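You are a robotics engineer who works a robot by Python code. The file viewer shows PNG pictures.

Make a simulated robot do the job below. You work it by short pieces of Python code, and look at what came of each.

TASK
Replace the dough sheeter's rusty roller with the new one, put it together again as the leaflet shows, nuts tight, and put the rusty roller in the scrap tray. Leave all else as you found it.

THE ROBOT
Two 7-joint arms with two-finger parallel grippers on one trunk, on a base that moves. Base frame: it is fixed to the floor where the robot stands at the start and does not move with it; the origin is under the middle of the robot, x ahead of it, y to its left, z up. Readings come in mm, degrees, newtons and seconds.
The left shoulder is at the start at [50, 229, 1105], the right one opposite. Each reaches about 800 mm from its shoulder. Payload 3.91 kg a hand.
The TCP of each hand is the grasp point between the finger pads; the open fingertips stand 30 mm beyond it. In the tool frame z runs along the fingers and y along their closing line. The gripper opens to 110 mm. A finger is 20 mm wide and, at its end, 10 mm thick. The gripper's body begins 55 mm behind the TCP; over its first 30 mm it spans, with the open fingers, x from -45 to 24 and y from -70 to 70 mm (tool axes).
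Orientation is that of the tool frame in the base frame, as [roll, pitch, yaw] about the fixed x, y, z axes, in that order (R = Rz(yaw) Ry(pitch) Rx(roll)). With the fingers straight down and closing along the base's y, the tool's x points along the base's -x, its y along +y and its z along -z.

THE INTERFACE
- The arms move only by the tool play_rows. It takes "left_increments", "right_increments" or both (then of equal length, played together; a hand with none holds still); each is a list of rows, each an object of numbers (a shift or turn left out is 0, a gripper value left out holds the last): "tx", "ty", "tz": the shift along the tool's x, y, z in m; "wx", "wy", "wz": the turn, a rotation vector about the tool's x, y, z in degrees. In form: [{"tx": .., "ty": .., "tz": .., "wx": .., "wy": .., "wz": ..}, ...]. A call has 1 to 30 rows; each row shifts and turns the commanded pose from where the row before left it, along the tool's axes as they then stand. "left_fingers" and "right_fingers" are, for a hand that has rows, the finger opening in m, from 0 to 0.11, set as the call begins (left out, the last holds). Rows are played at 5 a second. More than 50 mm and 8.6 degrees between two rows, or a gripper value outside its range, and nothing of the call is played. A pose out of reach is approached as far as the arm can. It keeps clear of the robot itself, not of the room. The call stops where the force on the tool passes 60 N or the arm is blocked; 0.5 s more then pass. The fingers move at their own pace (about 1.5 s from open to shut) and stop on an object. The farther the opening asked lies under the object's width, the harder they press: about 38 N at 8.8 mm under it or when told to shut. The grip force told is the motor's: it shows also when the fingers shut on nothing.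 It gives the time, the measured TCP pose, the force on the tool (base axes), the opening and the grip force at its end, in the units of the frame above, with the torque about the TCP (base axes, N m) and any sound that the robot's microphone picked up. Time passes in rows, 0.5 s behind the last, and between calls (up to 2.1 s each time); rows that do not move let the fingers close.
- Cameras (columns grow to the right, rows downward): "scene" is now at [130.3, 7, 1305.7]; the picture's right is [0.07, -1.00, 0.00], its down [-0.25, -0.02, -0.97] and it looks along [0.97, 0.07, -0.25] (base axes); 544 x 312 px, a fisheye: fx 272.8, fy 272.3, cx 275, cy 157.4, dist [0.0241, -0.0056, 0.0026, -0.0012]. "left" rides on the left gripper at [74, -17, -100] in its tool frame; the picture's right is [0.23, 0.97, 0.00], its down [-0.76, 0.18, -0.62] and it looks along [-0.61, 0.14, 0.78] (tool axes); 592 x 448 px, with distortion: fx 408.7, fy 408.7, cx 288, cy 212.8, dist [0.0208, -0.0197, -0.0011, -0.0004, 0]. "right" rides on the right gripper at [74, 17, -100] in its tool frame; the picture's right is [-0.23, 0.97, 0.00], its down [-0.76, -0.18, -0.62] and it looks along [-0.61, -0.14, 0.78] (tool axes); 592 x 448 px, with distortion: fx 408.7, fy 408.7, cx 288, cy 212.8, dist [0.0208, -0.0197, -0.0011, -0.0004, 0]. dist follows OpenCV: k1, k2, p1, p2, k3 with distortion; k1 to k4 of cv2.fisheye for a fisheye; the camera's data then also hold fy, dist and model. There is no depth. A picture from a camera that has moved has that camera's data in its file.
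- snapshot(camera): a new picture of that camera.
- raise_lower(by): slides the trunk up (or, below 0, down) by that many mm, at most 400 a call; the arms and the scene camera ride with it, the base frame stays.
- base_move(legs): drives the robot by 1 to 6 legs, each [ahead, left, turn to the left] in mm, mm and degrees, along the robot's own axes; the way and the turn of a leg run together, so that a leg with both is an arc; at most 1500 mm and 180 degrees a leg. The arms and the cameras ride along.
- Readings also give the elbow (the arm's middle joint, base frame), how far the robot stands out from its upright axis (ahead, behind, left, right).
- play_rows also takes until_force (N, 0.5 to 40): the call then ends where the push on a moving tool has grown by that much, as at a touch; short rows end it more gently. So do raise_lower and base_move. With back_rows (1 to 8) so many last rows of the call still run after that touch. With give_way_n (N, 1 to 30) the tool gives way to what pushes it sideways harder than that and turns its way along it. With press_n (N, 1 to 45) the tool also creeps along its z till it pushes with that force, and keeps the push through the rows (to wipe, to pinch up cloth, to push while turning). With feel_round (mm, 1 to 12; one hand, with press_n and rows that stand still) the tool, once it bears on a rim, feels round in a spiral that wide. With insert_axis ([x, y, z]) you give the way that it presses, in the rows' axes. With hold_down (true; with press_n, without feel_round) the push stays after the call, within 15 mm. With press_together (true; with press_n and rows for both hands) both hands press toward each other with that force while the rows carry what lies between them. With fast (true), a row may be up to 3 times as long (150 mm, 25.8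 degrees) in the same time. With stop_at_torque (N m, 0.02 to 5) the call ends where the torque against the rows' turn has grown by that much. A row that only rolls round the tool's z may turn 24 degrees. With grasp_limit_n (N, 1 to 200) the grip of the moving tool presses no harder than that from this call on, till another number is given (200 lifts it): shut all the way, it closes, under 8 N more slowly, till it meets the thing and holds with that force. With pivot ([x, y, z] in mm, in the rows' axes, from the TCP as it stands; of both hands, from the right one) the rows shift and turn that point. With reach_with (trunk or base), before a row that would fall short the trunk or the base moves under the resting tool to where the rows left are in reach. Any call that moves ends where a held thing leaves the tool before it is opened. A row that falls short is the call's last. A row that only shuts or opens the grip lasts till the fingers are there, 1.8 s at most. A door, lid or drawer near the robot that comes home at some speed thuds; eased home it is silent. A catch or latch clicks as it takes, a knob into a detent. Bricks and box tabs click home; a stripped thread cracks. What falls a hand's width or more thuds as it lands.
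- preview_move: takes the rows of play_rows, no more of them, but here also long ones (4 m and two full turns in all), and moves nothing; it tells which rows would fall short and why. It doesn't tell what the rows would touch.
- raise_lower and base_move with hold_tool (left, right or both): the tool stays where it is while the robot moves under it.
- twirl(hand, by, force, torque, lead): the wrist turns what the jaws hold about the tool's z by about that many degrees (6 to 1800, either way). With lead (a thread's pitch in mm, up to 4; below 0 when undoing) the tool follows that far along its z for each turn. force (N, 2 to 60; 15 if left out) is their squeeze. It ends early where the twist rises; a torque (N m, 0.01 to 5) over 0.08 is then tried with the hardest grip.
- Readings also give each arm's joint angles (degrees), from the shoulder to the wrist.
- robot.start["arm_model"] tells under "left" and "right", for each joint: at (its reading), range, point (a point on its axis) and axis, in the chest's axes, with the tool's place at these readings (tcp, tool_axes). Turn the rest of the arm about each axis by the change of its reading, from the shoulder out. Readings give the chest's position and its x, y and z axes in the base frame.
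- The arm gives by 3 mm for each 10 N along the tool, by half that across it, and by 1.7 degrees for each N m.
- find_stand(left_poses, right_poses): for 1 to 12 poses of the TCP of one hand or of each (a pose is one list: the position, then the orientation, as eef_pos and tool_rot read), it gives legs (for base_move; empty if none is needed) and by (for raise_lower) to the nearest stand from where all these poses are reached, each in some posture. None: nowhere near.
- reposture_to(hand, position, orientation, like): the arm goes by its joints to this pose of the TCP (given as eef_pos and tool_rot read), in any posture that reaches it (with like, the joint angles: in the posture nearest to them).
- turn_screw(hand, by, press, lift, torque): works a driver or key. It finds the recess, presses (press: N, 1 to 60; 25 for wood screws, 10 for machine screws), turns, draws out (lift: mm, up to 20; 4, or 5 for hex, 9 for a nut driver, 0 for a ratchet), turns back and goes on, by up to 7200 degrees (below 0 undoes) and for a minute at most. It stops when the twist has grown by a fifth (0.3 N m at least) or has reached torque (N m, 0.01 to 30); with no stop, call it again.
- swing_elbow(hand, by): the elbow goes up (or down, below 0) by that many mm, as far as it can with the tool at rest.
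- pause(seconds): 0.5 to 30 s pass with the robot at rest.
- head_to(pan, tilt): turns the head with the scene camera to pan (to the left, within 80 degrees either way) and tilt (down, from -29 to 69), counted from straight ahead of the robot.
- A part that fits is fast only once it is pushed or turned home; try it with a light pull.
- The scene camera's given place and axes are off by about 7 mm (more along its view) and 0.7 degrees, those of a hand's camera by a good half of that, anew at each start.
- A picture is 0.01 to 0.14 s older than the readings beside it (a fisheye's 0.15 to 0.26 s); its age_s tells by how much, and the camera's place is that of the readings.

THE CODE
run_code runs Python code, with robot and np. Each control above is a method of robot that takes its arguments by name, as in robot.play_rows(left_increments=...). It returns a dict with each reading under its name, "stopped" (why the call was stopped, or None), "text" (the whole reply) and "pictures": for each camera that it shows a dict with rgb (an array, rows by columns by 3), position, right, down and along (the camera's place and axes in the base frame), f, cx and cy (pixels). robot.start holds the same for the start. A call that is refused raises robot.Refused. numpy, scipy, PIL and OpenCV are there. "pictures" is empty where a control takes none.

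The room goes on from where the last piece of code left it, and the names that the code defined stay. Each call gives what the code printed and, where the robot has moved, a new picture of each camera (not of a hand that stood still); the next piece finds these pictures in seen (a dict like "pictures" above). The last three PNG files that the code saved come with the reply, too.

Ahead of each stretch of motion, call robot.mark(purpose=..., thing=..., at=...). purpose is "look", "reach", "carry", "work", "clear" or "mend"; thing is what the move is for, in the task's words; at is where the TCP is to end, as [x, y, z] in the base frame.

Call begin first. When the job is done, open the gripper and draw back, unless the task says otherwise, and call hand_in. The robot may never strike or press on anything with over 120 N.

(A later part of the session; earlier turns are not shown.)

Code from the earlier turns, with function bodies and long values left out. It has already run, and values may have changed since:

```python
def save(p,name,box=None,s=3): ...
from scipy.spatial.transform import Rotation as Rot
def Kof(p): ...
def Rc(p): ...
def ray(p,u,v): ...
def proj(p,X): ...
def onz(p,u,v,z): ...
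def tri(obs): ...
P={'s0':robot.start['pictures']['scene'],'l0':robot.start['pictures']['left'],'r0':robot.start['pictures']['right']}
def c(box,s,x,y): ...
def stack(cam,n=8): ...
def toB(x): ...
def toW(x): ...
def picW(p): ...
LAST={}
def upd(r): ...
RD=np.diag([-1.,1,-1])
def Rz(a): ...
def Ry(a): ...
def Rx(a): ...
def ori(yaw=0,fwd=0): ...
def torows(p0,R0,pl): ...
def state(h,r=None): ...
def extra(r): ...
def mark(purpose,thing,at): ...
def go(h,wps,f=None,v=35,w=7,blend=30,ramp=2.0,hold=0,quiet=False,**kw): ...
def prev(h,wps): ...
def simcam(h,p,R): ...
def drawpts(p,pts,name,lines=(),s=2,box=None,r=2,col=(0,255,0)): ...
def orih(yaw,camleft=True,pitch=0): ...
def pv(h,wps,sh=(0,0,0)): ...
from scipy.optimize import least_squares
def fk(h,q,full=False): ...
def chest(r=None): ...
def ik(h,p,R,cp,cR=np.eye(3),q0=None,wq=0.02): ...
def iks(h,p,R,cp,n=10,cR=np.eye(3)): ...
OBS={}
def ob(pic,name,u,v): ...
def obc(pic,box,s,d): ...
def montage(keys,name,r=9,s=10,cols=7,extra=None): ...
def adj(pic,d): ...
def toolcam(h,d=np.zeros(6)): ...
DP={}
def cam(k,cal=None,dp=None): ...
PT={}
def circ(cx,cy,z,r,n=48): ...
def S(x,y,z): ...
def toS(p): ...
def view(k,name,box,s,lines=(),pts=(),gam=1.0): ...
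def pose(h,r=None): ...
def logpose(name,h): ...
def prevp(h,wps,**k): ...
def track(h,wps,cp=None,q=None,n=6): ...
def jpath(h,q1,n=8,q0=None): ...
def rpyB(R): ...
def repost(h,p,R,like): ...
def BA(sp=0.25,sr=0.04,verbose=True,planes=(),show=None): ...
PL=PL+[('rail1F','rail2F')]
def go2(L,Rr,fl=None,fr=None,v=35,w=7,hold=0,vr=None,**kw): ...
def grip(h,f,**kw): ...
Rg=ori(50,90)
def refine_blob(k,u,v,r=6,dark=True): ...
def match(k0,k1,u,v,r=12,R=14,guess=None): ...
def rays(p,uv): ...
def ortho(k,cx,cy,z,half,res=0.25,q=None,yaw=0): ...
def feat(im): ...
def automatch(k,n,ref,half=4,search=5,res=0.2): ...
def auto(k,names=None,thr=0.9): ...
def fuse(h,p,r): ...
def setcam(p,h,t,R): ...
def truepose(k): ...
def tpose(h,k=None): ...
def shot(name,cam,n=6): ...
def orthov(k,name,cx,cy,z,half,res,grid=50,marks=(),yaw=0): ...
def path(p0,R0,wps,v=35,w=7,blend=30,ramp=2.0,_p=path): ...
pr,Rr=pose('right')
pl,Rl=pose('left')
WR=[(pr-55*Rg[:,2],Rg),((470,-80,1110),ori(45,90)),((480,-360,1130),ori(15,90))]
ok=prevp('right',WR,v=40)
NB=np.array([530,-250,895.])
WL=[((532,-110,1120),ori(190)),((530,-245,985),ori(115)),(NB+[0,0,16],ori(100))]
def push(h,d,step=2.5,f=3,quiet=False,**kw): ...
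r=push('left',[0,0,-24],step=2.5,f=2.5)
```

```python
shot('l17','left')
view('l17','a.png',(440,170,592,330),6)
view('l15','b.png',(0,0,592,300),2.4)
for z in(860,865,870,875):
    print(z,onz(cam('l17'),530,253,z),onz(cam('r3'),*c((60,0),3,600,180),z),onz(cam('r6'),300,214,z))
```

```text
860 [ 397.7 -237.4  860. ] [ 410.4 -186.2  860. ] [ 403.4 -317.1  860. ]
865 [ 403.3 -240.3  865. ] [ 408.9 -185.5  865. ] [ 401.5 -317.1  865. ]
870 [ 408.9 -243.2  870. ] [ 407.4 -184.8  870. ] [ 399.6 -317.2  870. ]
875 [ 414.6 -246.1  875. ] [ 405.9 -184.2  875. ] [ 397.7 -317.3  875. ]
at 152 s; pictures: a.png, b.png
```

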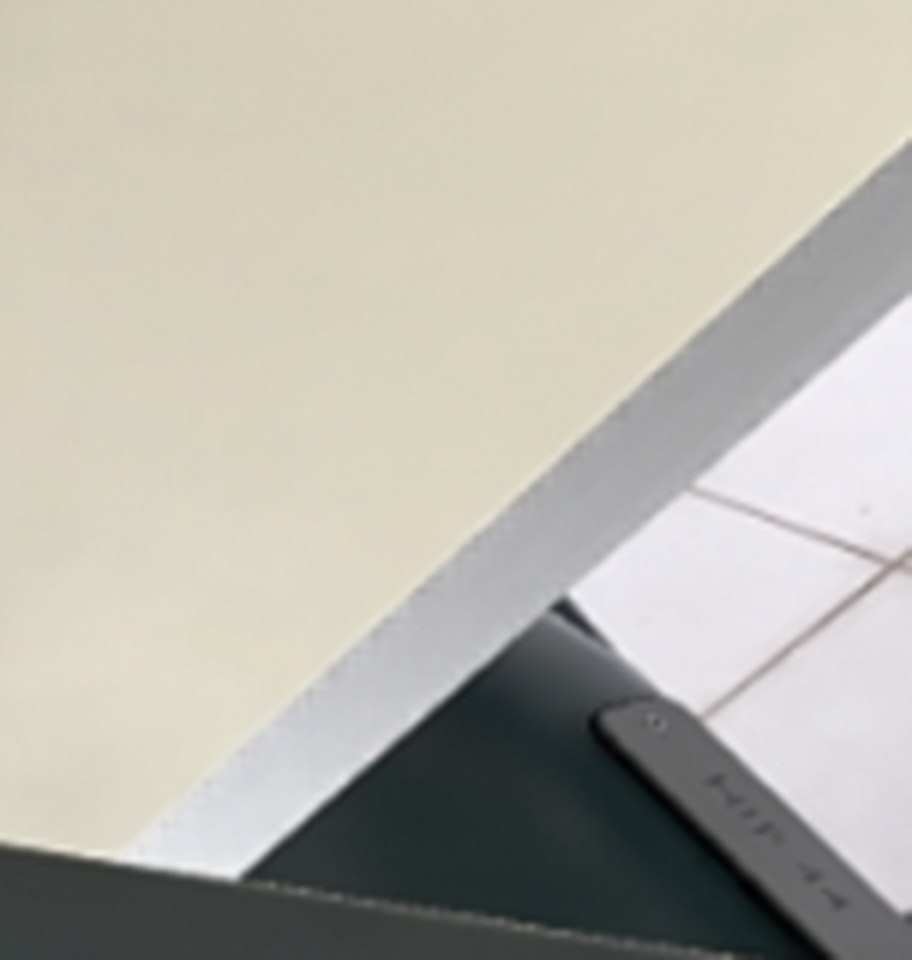

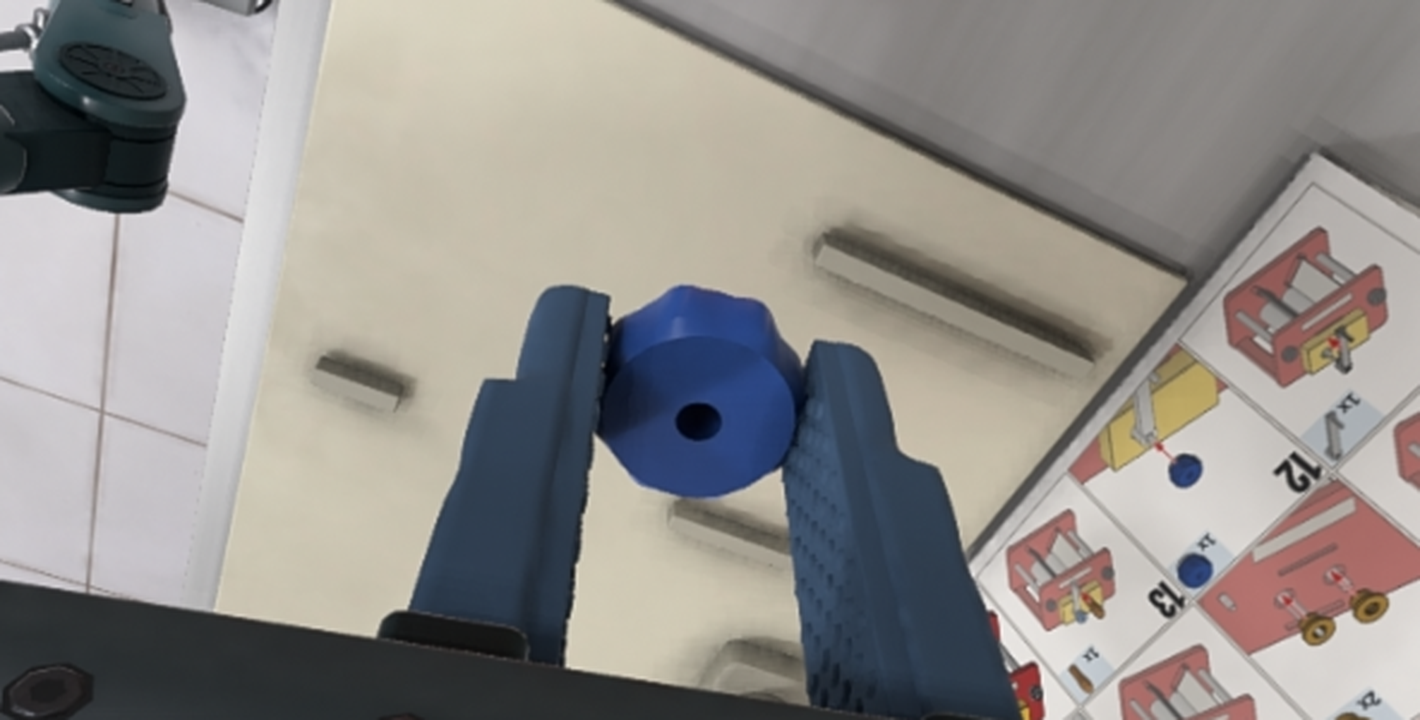

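```python
REC={}
REC['blue_park']=pose('left');REC['blue_on']=(np.array([530.2,220.5,1116.]),None)
def segd(a,b,x):
    t=np.clip((x-a)@(b-a)/((b-a)@(b-a)),0,1);return np.linalg.norm(a+t*(b-a)-x)
OBST={'grip':np.array([425.5,215.6,1148.]),'stud':np.array([530,220,1098.]),'nutR':np.array([488,151,1061.]),'plateFR':np.array([420,130,1042.]),'plateBR':np.array([575,130,1042.])}
def clear(h,wps,**k):
    p0,R0=pose(h);cp=chest()[0];q=LAST[h+'_joint angles'];best={n:1e9 for n in OBST};em=0
    sh=cp+np.array([50,229 if h=='left' else -229,0])
    for p,R in path(p0,R0,wps,ramp=0,**k):
        q,e,el,wr=ik(h,p,R,cp,q0=q,wq=0.05);em=max(em,e)
        for n,x in OBST.items(): best[n]=min(best[n],segd(sh,el,x),segd(el,wr,x))
    print('clear',{n:int(v) for n,v in best.items()},'err %.1f'%em,q);return min(best.values())
hub=np.array([530.2,220.5]);ga=np.degrees(np.arctan2(215.6-220.5,425.5-530.2))%360;print(ga)
CR=np.r_[hub+44*np.array([np.cos(np.radians(ga)),np.sin(np.radians(ga))]),1103]
p0=REC['blue_park'][0]
WL=[p0+[0,0,30],((520,-200,1130),ori(125)),((CR[0],CR[1],1160),ori(ga)),CR+[0,0,30]]
if clear('left',WL,v=40,w=8)>80 and prevp('left',WL,v=40,w=8):
    mark('clear','blue nut',p0+[0,0,30]);grip('left',44)
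    mark('reach','crank',CR)
    r=go('left',WL,v=40,w=8,f=40);print('elbow',toW(r['left_elbow']));shot('l18','left')
```

```text
182.67950922399083
clear {'grip': 134, 'stud': 229, 'nutR': 196, 'plateFR': 173, 'plateBR': 247} err 0.0 [113.7  66.4 -99.9  98.  -79.  100.5  34.5]
20 every row is in reach
left p=[ 531.  -249.8  903.3] rpy=[-0.1 -0.3 99.9] F=[-0.2  0.1  0.6] T=[0.01 0.   0.  ] open=43.8 grip=0.1 J=[ 79.1  -9.5 -97.4  54.8 -95.9  79.5 -14.1] t=152.8 | stop: None | left joints allow a turn about the tool's z of: [150.0, -190.0]
left p=[ 484.6  219.2 1131.6] rpy=[  -0.    -0.3 -177.3] F=[-0.6 -0.1 -0.4] T=[0.04 0.   0.04] open=39.7 grip=0.1 J=[ 99.9  67.2 -82.5  98.5 -83.4 106.   35.5] t=157.2 | stop: None | left joints allow a turn about the tool's z of: [200.0, -130.0]
elbow [ 235.6  357.4 1236.5]
at 157 s; pictures: scene, right, left
```

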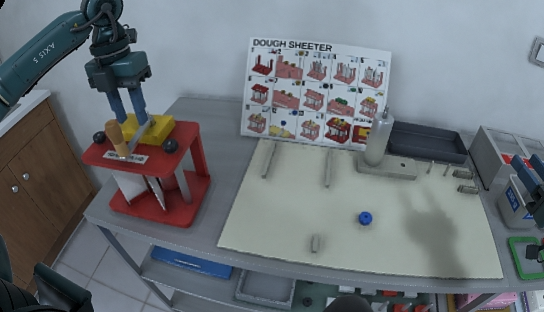

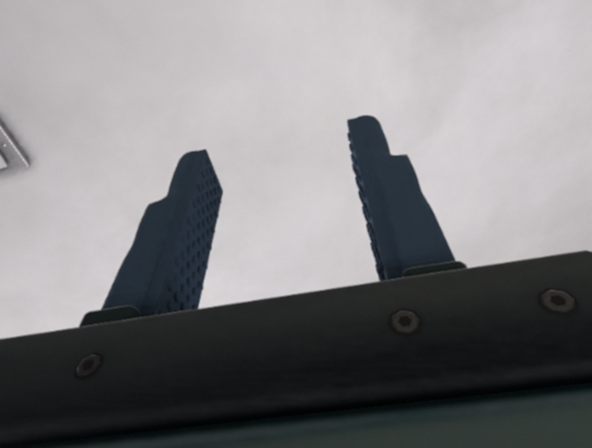

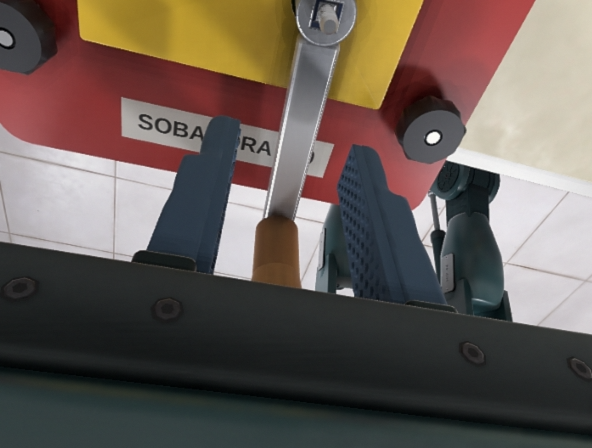

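```python
print(auto('l18',['labFR','labFL','labBL','labBR','nutL','nutR','covFL'],0.85))
montage([k for k in OBS if k[0] in('l18','l14')],'a.png',cols=8)
obc('l15',(0,0),2.4,dict(rail1F=(816,250),matBL=(1188,279)))
BA(sp=0.75,sr=0.1,planes=PL)
print(truepose('l18'))
orthov('l18','b.png',485,218,1083,(70,30),0.12,grid=10)
orthov('l14','c.png',530,220,1083,(20,20),0.05,grid=5)
```

```text
{'labFR': 0.99, 'labFL': 0.99, 'labBL': 0.99, 'labBR': 1.0, 'nutR': 0.96, 'covFL': 0.93}
cost 27.23808505491118 finger [ 9.75 55.63 29.71]
left [-0.88  0.49 -3.89  0.09 -0.17 -0.01] [0.38 0.46 0.77 0.1  0.12 0.08]
right [ 2.13 -0.41 -1.35  0.3   0.3  -0.25] [0.55 0.51 0.8  0.14 0.18 0.09]
scene [-0.  0.  0.  0. -0.  0.] [5.  5.  7.  0.5 0.5 0.5]
l10 rms 0.08 max 0.19 [ 0.03  0.05  0.16 -0.    0.02 -0.02]
l11 rms 0.15 max 0.31 [ 0.32  0.14 -0.63 -0.   -0.01  0.01]
l14 rms 0.04 max 0.05 [-0.18 -0.32 -0.1   0.03 -0.02  0.  ]
l15 rms 0.21 max 0.30 [ 0.36  0.11  0.24 -0.02  0.03 -0.01]
l18 rms 0.07 max 0.12 [-0.27  0.05 -0.33 -0.   -0.03  0.01]
l3 rms 0.22 max 0.71 [ 0.22 -0.27 -0.01 -0.01  0.01  0.06]
l7 rms 0.51 max 2.30 [ 0.48 -0.02 -0.29  0.05  0.03 -0.1 ]
l8 rms 0.15 max 0.28 [ 0.06 -0.35 -0.04  0.01  0.01  0.03]
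r3 rms 0.10 max 0.18 [ 0.29  0.05  0.03 -0.01  0.04  0.01]
r9 rms 0.12 max 0.17 [ 0.17 -0.22 -0.36  0.05  0.    0.  ]
fleft rms 0.20 max 0.35 
fright rms 0.19 max 0.31 
xr9 rms 0.41 max 0.76 
blue [ 530.1  220.3 1099.9] [0.3 0.3 0.6]
covBL [ 563.   311.1 1066.2] [0.5 0.6 0.8]
covBR [ 567.8  185.8 1066.2] [0.6 0.4 0.8]
covFL [ 491.8  307.9 1066.3] [0.4 0.5 0.8]
covFR [ 496.7  182.5 1066.2] [0.4 0.3 0.8]
labBL [ 458.7  299.2 1041.8] [0.4 0.5 0.8]
labBR [ 463.1  189.4 1041.8] [0.4 0.3 0.7]
labFL [ 436.5  298.6 1041.7] [0.4 0.5 0.8]
labFR [ 440.9  188.6 1041.7] [0.4 0.3 0.7]
matBL [772.9  55.  867.8] [4.  0.9 5. ]
nutL [ 481.2  340.2 1060.3] [0.5 0.7 0.8]
nutR [ 488.5  150.5 1060.3] [0.4 0.4 0.8]
rail1F [613.9   4.7 882.3] [1.8 0.9 3.4]
rail2F [ 614.3 -153.8  882.3] [1.9 1.8 3.4]
(array([ 484.7,  219.6, 1131.9]), array([[ 1.,  0., -0.],
       [ 0., -1.,  0.],
       [-0., -0., -1.]]))
at 157 s; pictures: a.png, b.png, c.png
```

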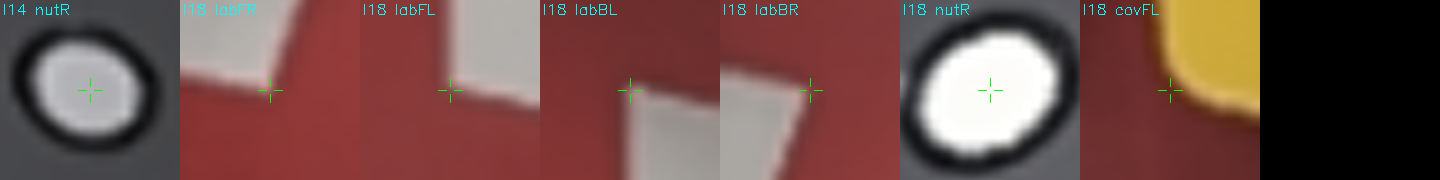

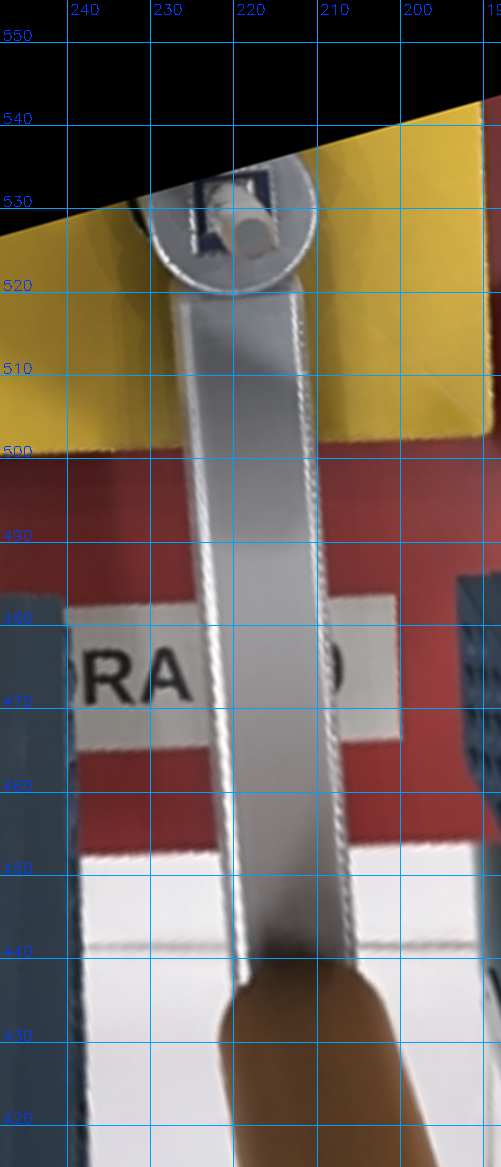

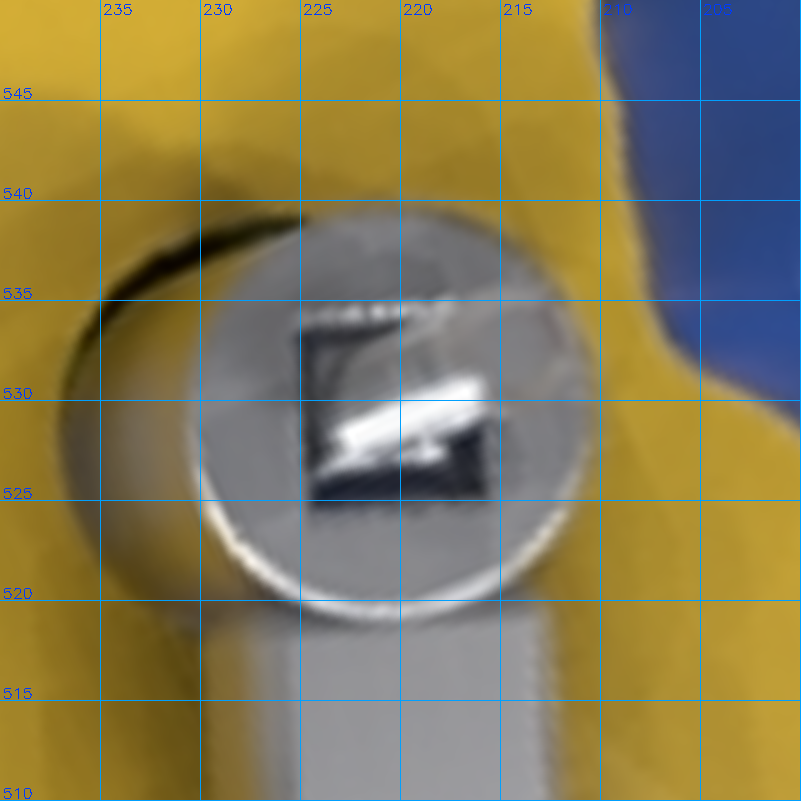

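```python
def go(h,wps,f=None,v=35,w=7,blend=30,ramp=2.0,hold=0,quiet=False,start=None,**kw):
    p0,R0=start or pose(h);rows=torows(p0,R0,path(p0,R0,wps,v,w,blend,ramp))+[{}]*hold
    for i in range(0,len(rows),30):
        a={h+'_increments':[x or dict(tz=0.0) for x in rows[i:i+30]]}
        if f is not None: a[h+'_fingers']=f/1000
        r=upd(robot.play_rows(**a,**kw))
        if r['stopped']: break
    if not quiet: print(state(h),'| stop:',r['stopped'],'|',extra(r))
    return r
def extra(r):
    ks=('clock','left_','right_','trunk travel','robot x','stands out','chest ','head pan','stopped','left joints','right joints')
    return ' | '.join(l for l in r['text'].split('\n') if not l.startswith(ks))
def locate(k,names,thr=0.85,sp=0.75,sr=0.1,match=True):
    got=auto(k,names,thr) if match else None
    ns=[n for n in names if (k,n) in OBS];X=np.array([PT[n] for n in ns]);U=np.array([OBS[(k,n)] for n in ns])
    if not ns: print('no landmarks');return P[k]['pose']
    f=lambda d:np.r_[((proj(cam(k,None,d),X)-U)/0.35).ravel(),d/np.array([sp]*3+[sr]*3)]
    s=least_squares(f,np.zeros(6),loss='soft_l1',f_scale=2);DP[k]=s.x;sd=np.sqrt(np.diag(np.linalg.inv(s.jac.T@s.jac)))
    p,R=truepose(k)
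    with np.printoptions(precision=2): print(k,'n',len(ns),'rms %.2f'%np.sqrt((s.fun[:-6]**2).mean()*0.1225),'true',p,Rot.from_matrix(R@RD.T).as_euler('xyz',degrees=True),'read',P[k]['pose'][0])
    return p,R
ga=184.7;CR=np.array([486.2,216.5,1103])
r=go('left',[(CR,ori(ga))],v=14,start=truepose('l18'))
r=grip('left',0)
shot('l19','left');REC['crank_on']=locate('l19',['labFL','labBL','labFR','labBR','nutR','nutL','covFL'])
```

```text
left p=[ 487.1  216.8 1102.1] rpy=[   0.3   -0.2 -175.5] F=[-0.8  0.6  0. ] T=[ 0.01 -0.   -0.01] open=39.7 grip=0.0 J=[ 96.5  67.8 -83.6  99.8 -85.  101.8  37.5] t=158.4 | stop: None | 
left p=[ 487.1  215.7 1102.5] rpy=[   0.2    0.3 -175.5] F=[-0.7 -0.2 -0.3] T=[ 0.02 -0.05  0.03] open=15.1 grip=38.4 J=[ 96.5  68.1 -83.5 100.3 -85.3 101.4  37.7] t=159.2 | stop: None | 
l19 n 4 rms 0.04 true [ 487.05  216.41 1102.  ] [   0.16    0.32 -175.47] read [ 487.09  215.72 1102.53]
at 159 s; pictures: scene, right, left
```

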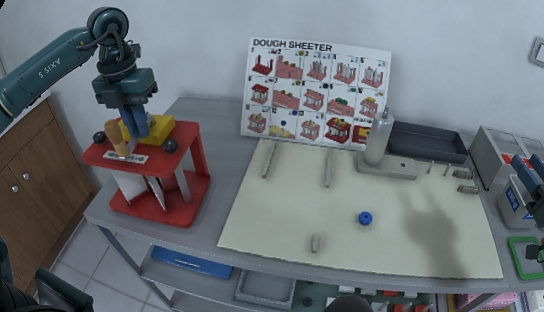

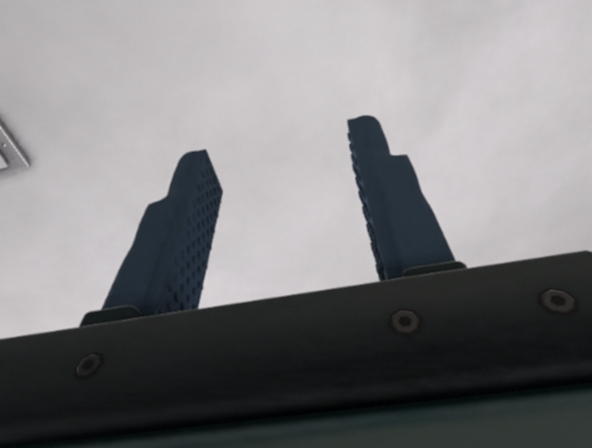

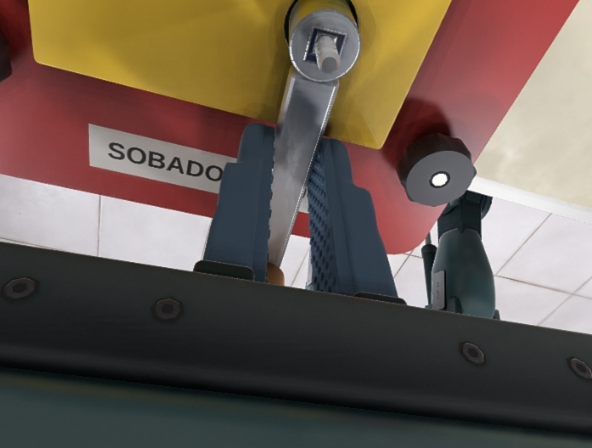

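```python
mark('carry','crank',(453,-200,900))
r=push('left',[0,0,56],step=4,f=14)
shot('l20','left');shot('s20','scene')
view('s20','a.png',(75,70,215,200),8,gam=0.8)
```

```text
left p=[ 487.   215.8 1158.3] rpy=[   0.3    0.2 -175.5] F=[ 0.6  0.6 -2. ] T=[-0.   -0.04  0.02] open=15.0 grip=37.9 J=[101.6  65.3 -80.   96.4 -82.5 109.4  37.7] t=162.4 | stop: None |
at 162 s; pictures: scene, left, a.png
```

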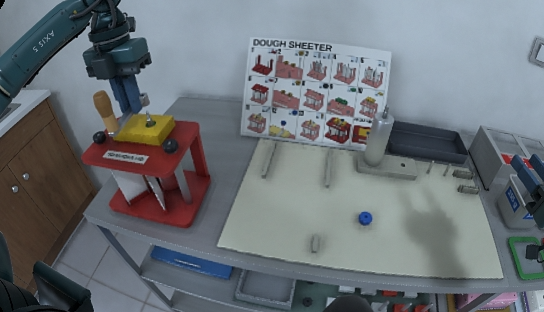

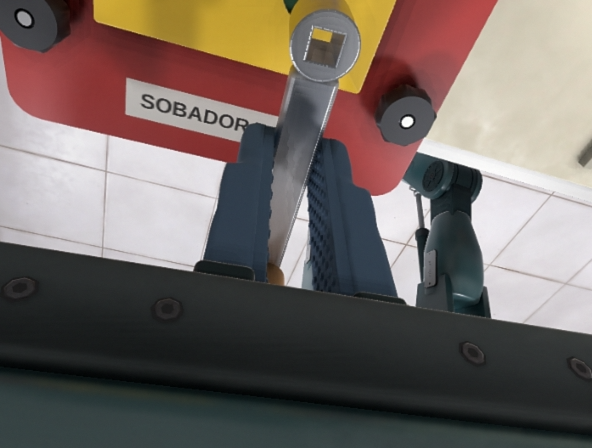

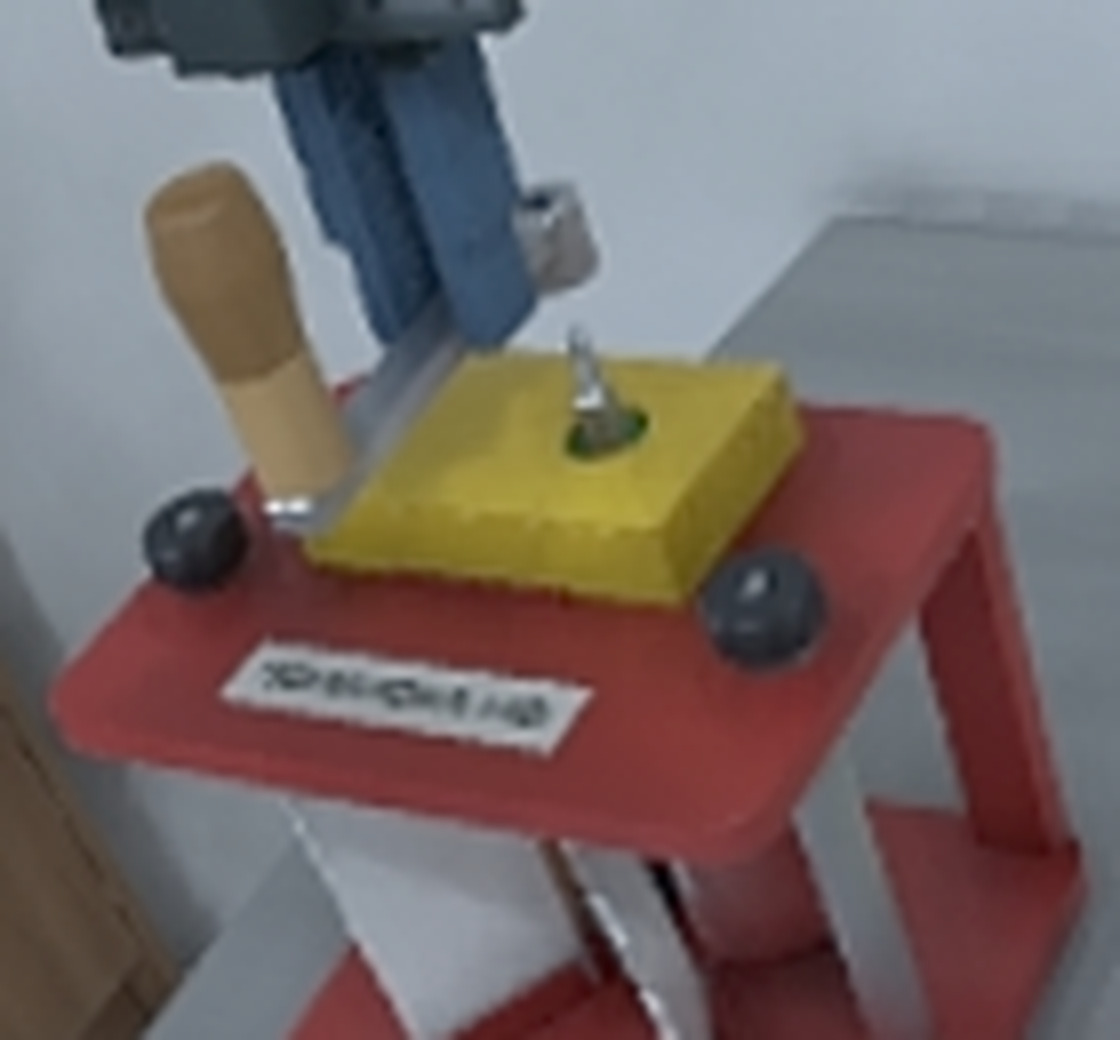

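```python
print([onz(cam('l15'),*c((0,0),2.4,*u),881) for u in[(318,366),(311,384),(401,394),(394,412)]])
print([onz(cam('l15'),*c((0,0),2.4,*u),869) for u in[(326,351),(405,380)]])
CP=np.array([450,-191,909.])
WL=[((487,60,1165),ori(160)),((455,-170,1060),ori(100)),(CP+[0,0,12],ori(90))]
OBST.pop('grip')
if clear('left',WL,v=35,w=6)>80 and prevp('left',WL,v=35,w=6):
    r=go('left',WL,v=35,w=6);shot('l21','left')
```

```text
[array([ 433.1, -139.9,  881. ]), array([ 432., -151.,  881.]), array([ 471.4, -138.8,  881. ]), array([ 470.7, -150.1,  881. ])]
[array([ 433. , -138.8,  869. ]), array([ 470.4, -138.9,  869. ])]
clear {'stud': 196, 'nutR': 158, 'plateFR': 145, 'plateBR': 223} err 0.0 [  85.4    6.6 -103.    90.   -94.7   76.5   -5.5]
21 every row is in reach
left p=[ 451.5 -190.   920.6] rpy=[ 0.1 -0.1 90. ] F=[ 1.  -0.1 -2.4] T=[-0.05  0.03  0.  ] open=15.0 grip=38.0 J=[ 82.5   7.4 -99.1  90.  -97.4  80.2  -5.8] t=167.0 | stop: None |
at 167 s; pictures: scene, right, left
```

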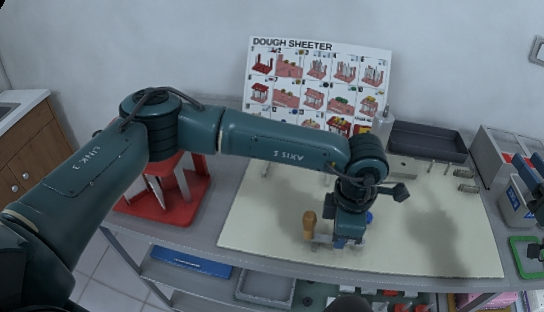

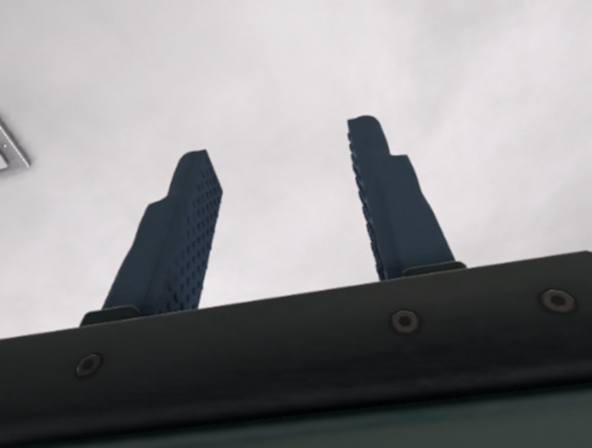

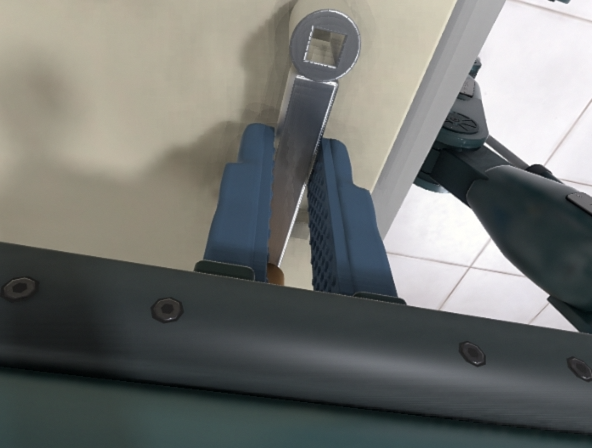

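```python
r=push('left',[0,0,-18],step=2.5,f=3.5)
shot('l22','left');shot('s22','scene')
view('s22','a.png',(280,190,400,270),9,gam=0.8)
print(match('l19','l22',326,47,r=25)-np.array([326,47]))
```

```text
left p=[ 451.6 -191.7  913.1] rpy=[ 0.1 -0.  90.1] F=[ 0.5  0.3 -1.7] T=[-0.02 -0.04  0.04] open=15.0 grip=38.0 J=[ 81.9   7.3 -99.5  89.7 -98.   79.6  -5.7] t=168.6 | stop: stopped in row 5 (left hand): the force on the tool changed by as much as was asked; the commanded pose now lies on the row's line, as far along as the tool got | 
[ 21.5 117.9]
at 169 s; pictures: scene, right, left, a.png
```

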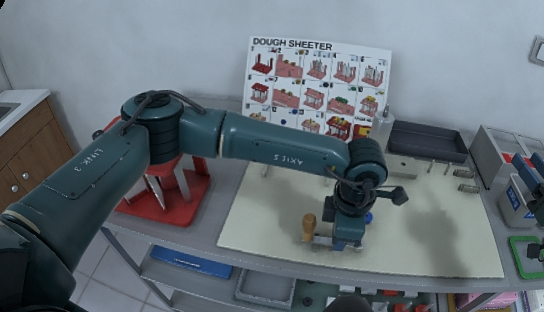

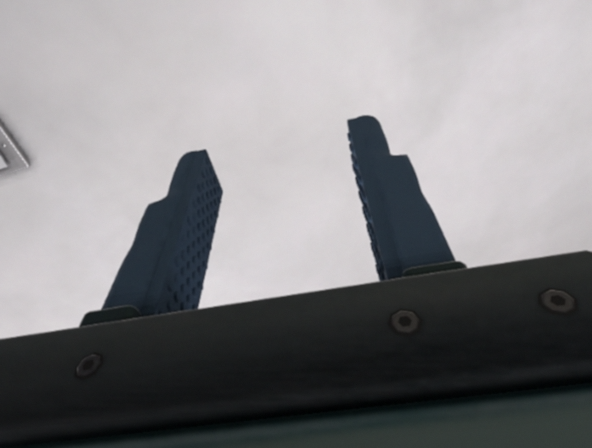

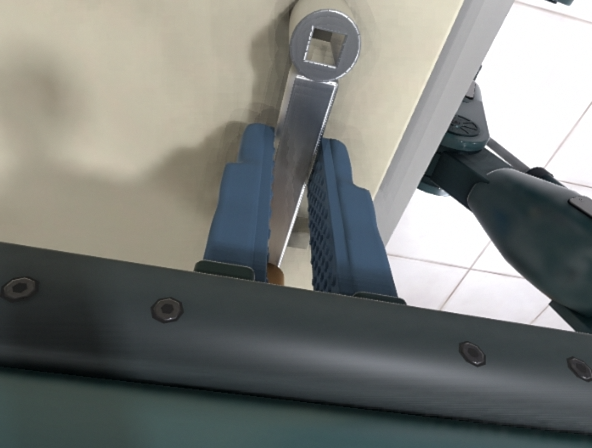

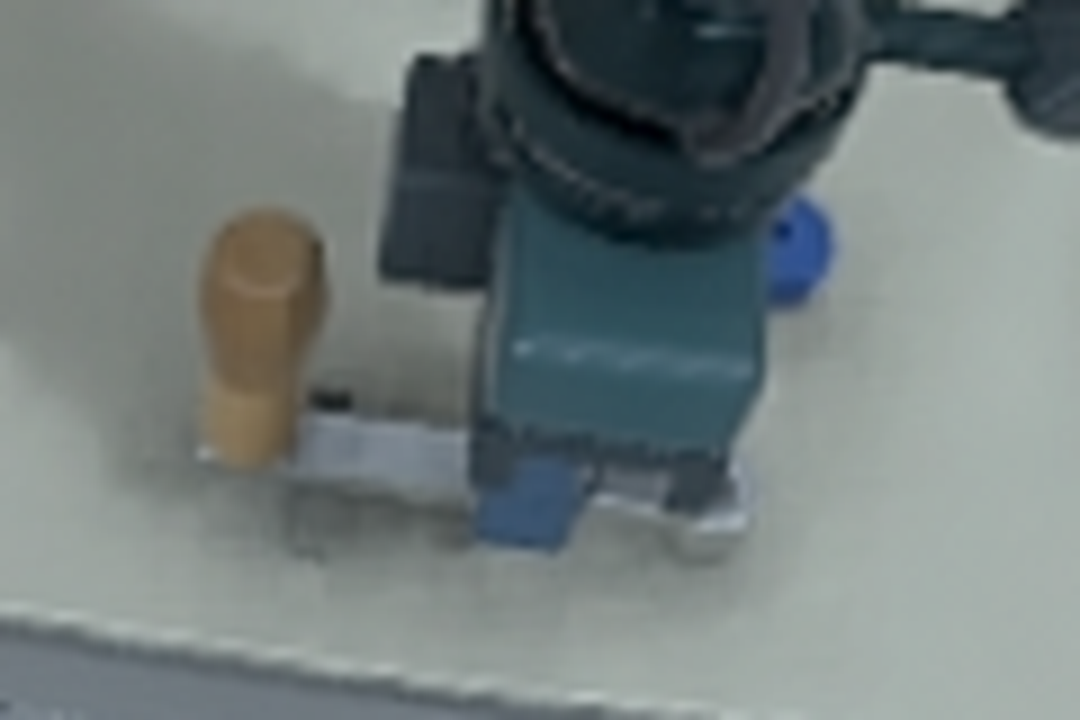

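```python
REC['crank_park']=P['l22']['pose'];p0=REC['crank_park'][0]
SA=np.degrees(np.arctan2(PT['nutR'][0]-PT['nutL'][0],PT['nutL'][1]-PT['nutR'][1]));SO=np.r_[(PT['nutL']+PT['nutR'])[:2]/2,0];print(SA,SO)
CV=np.mean([PT[n] for n in('covFR','covFL','covBR','covBL')],0);print(CV,toS(CV));CV[2]=1078
mark('clear','crank',p0+[0,0,40]);grip('left',32)
WL=[p0+[0,0,110],((490,-60,1120),ori(91)),((CV[0],CV[1],1145),ori(90+SA)),CV+[0,0,42]]
mark('reach','gear cover',CV)
p_,R_=pose('left');rows=torows(p_,R_,path(p_,R_,WL,40,8))
r=upd(robot.play_rows(left_increments=rows[:4]));
r=upd(robot.play_rows(left_increments=rows[4:],left_fingers=0.092));print(state('left'),r['stopped'])
shot('l23','left');TPl=locate('l23',['labFL','labBL','labFR','labBR','nutL','covFL','covBL'])
```

```text
2.1809344846867287 [484.9 245.4   0. ]
[ 529.8  246.8 1066.2] [  45.    -0.3 1066.2]
left p=[ 451.6 -191.7  913.2] rpy=[ 0.1 -0.  90.1] F=[-0.5  0.4 -0.1] T=[ 0.    0.   -0.03] open=32.4 grip=0.1 J=[ 81.9   7.3 -99.5  89.7 -98.   79.6  -5.7] t=169.4 | stop: None | 
left p=[ 526.9  247.5 1119.5] rpy=[ 0.1  0.1 92.4] F=[-0.8  0.2 -0.3] T=[ 0.02 -0.    0.01] open=91.7 grip=0.2 J=[ 98.3  62.8 -83.   85.9 -87.1 104.6 -63.5] t=173.9 None
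l23 n 6 rms 0.19 true [ 527.    246.78 1119.47] [ 0.12  0.05 92.45] read [ 526.86  247.5  1119.47]
at 174 s; pictures: scene, left
```

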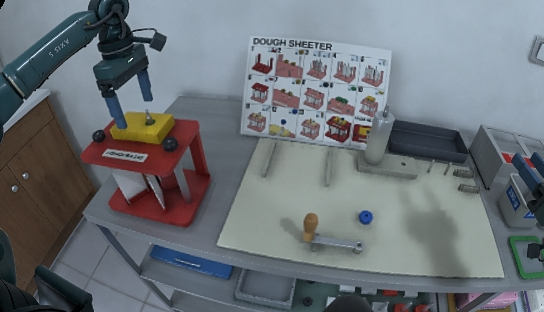

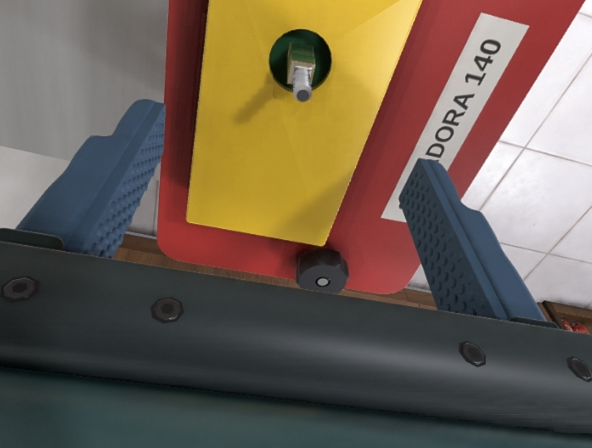

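```python
r=go('left',[(CV,ori(90+SA))],v=16,start=TPl)
r=grip('left',64)
shot('l24','left');REC['cover_on']=locate('l24',['labFL','labBL','labFR','labBR','nutL','covFL','covBL'])
mark('carry','gear cover',(560,-130,906))
r=push('left',[0,0,14],step=2.5,f=14)
```

```text
left p=[ 531.8  247.  1078.8] rpy=[ 0.1  0.  92. ] F=[-0.3  0.7  0.3] T=[-0.02 -0.01 -0.01] open=91.7 grip=0.1 J=[ 94.7  63.5 -85.9  86.8 -88.3  98.5 -64.1] t=175.4 | stop: None | 
left p=[ 529.6  247.  1079.1] rpy=[ 0.4 -0.  92. ] F=[-2.9 -1.2  0.2] T=[-0.01  0.24  0.03] open=71.4 grip=29.6 J=[ 94.6  63.5 -85.9  86.9 -88.2  98.6 -64.1] t=176.5 | stop: None | 
l24 n 1 rms 0.03 true [ 530.24  247.12 1078.79] [ 0.32 -0.02 92.  ] read [ 529.58  247.03 1079.14]
left p=[ 531.4  248.3 1092.2] rpy=[-0.2 -0.1 92. ] F=[-0.  -0.7 -0.2] T=[-0.04  0.01  0.01] open=71.4 grip=30.4 J=[ 95.9  63.3 -85.1  86.4 -88.1 100.2 -64.3] t=178.0 | stop: None | heard: pop
at 178 s; pictures: scene, left
```

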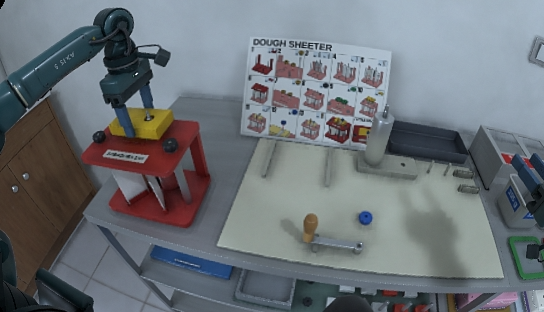

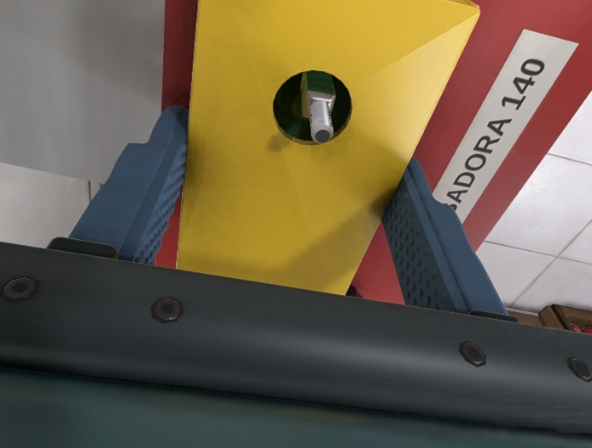

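```python
p0,R0=pose('left')
CVP=np.array([562,-115,907.])
WL=[np.array([530,247,1156.]),((545,40,1150),ori(92)),((562,-105,1010),ori(92)),(CVP+[0,0,9],ori(92))]
if clear('left',WL,v=35,w=6)>80 and prevp('left',WL,v=35,w=6):
    p_,R_=pose('left');rows=torows(p_,R_,path(p_,R_,WL,35,6,blend=12))
    r=upd(robot.play_rows(left_increments=rows));print(state('left'),r['stopped'],extra(r))
    r=push('left',[0,0,-16],step=2.5,f=3)
shot('s25','scene');view('s25','a.png',(75,90,215,200),8,gam=0.8)
```

```text
clear {'stud': 182, 'nutR': 142, 'plateFR': 136, 'plateBR': 186} err 0.0 [  86.1   11.6 -104.    71.1  -88.8   74.8  -28.2]
19 every row is in reach
left p=[ 562.6 -115.8  915.5] rpy=[-0.2 -0.1 91.9] F=[-0.2  0.   0. ] T=[0.02 0.01 0.02] open=71.4 grip=30.2 J=[ 80.4  13.  -94.6  71.8 -97.1  80.7 -27.9] t=182.2 None 
left p=[ 561.7 -114.5  904.4] rpy=[-0.1  0.  91.9] F=[-0.2  0.2  0.6] T=[-0.    0.06  0.  ] open=71.4 grip=29.7 J=[ 79.4  12.9 -95.1  71.3 -97.6  79.7 -28.1] t=184.2 | stop: stopped in row 7 (left hand): the force on the tool changed by as much as was asked; the commanded pose now lies on the row's line, as far along as the tool got |
at 184 s; pictures: scene, right, left, a.png
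```

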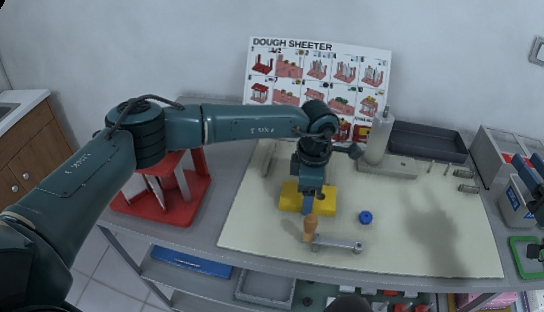

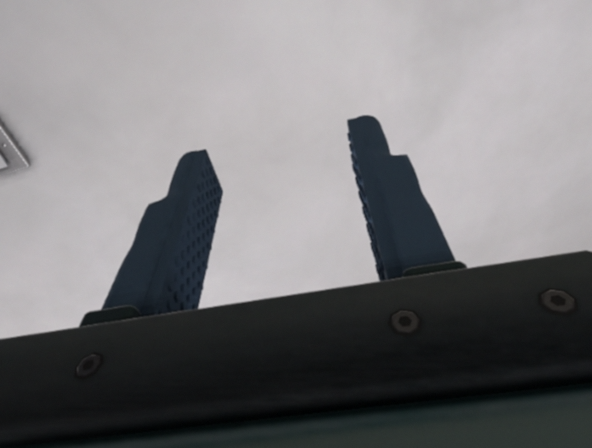

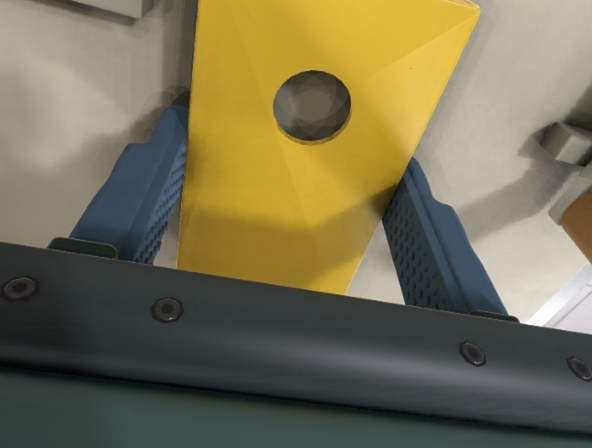

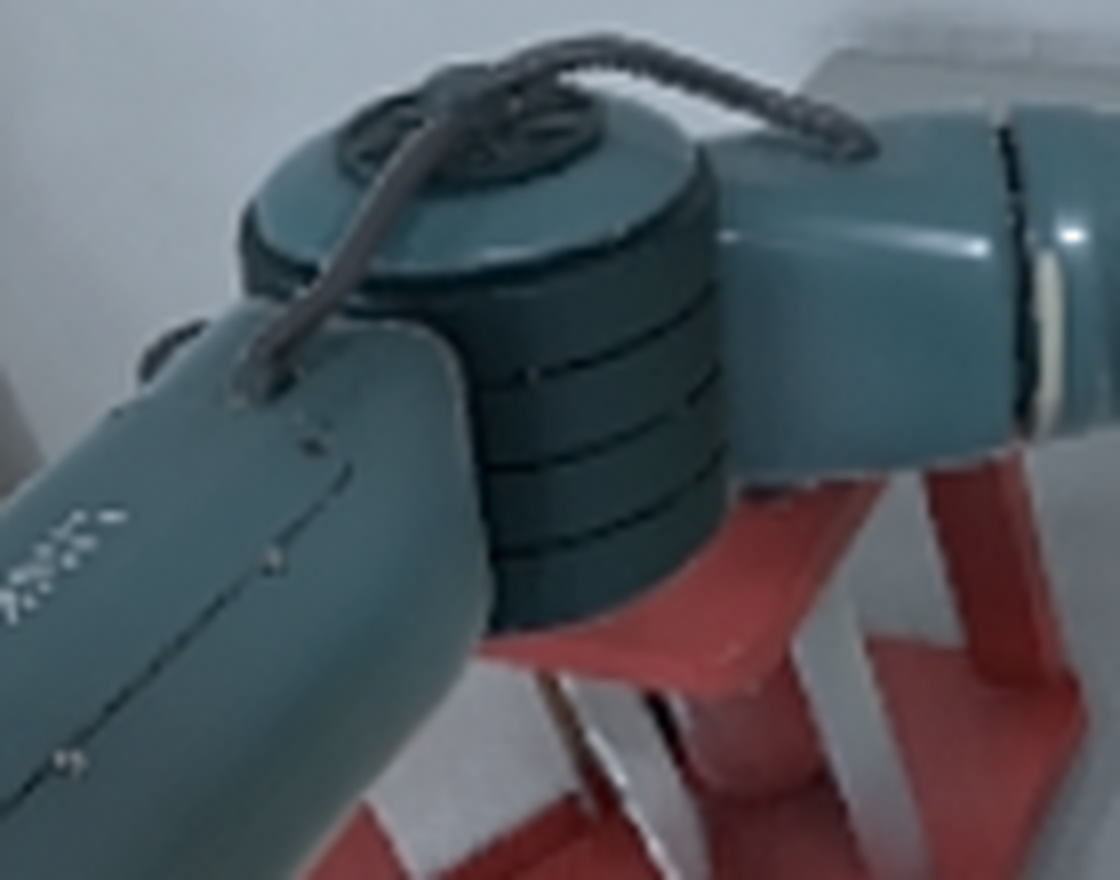

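```python
shot('l25','left');REC['cover_park']=P['l25']['pose'];p0=REC['cover_park'][0]
mark('clear','gear cover',p0+[0,0,50]);grip('left',88)
GR=np.r_[PT['blue'][:2],1077]
WL=[p0+[0,0,100],((548,20,1130),ori(92)),((GR[0],GR[1],1148),ori(90+SA)),GR+[0,0,45]]
mark('reach','right gear',GR)
r=go('left',WL,v=40);shot('l26','left');TPl=locate('l26',['labFL','labBL','labFR','labBR','nutL'])
view('l26','a.png',(150,0,470,300),4,gam=0.75)
```

```text
left p=[ 561.7 -114.4  904.3] rpy=[-0.1  0.  92. ] F=[-0.4  0.7  0.8] T=[-0.03  0.03  0.  ] open=88.1 grip=0.2 J=[ 79.4  12.9 -95.1  71.3 -97.6  79.7 -28.1] t=184.8 | stop: None | 
left p=[ 529.8  218.9 1122.8] rpy=[-0.1 -0.  92.4] F=[ 0.1  0.  -0.1] T=[-0.01  0.02 -0.02] open=88.1 grip=0.0 J=[100.1  60.3 -84.7  87.8 -85.4 104.1 -59. ] t=188.4 | stop: None | 
l26 n 4 rms 0.05 true [ 528.86  218.7  1122.94] [-0.02 -0.02 92.43] read [ 529.77  218.86 1122.82]
at 188 s; pictures: scene, right, left, a.png
```

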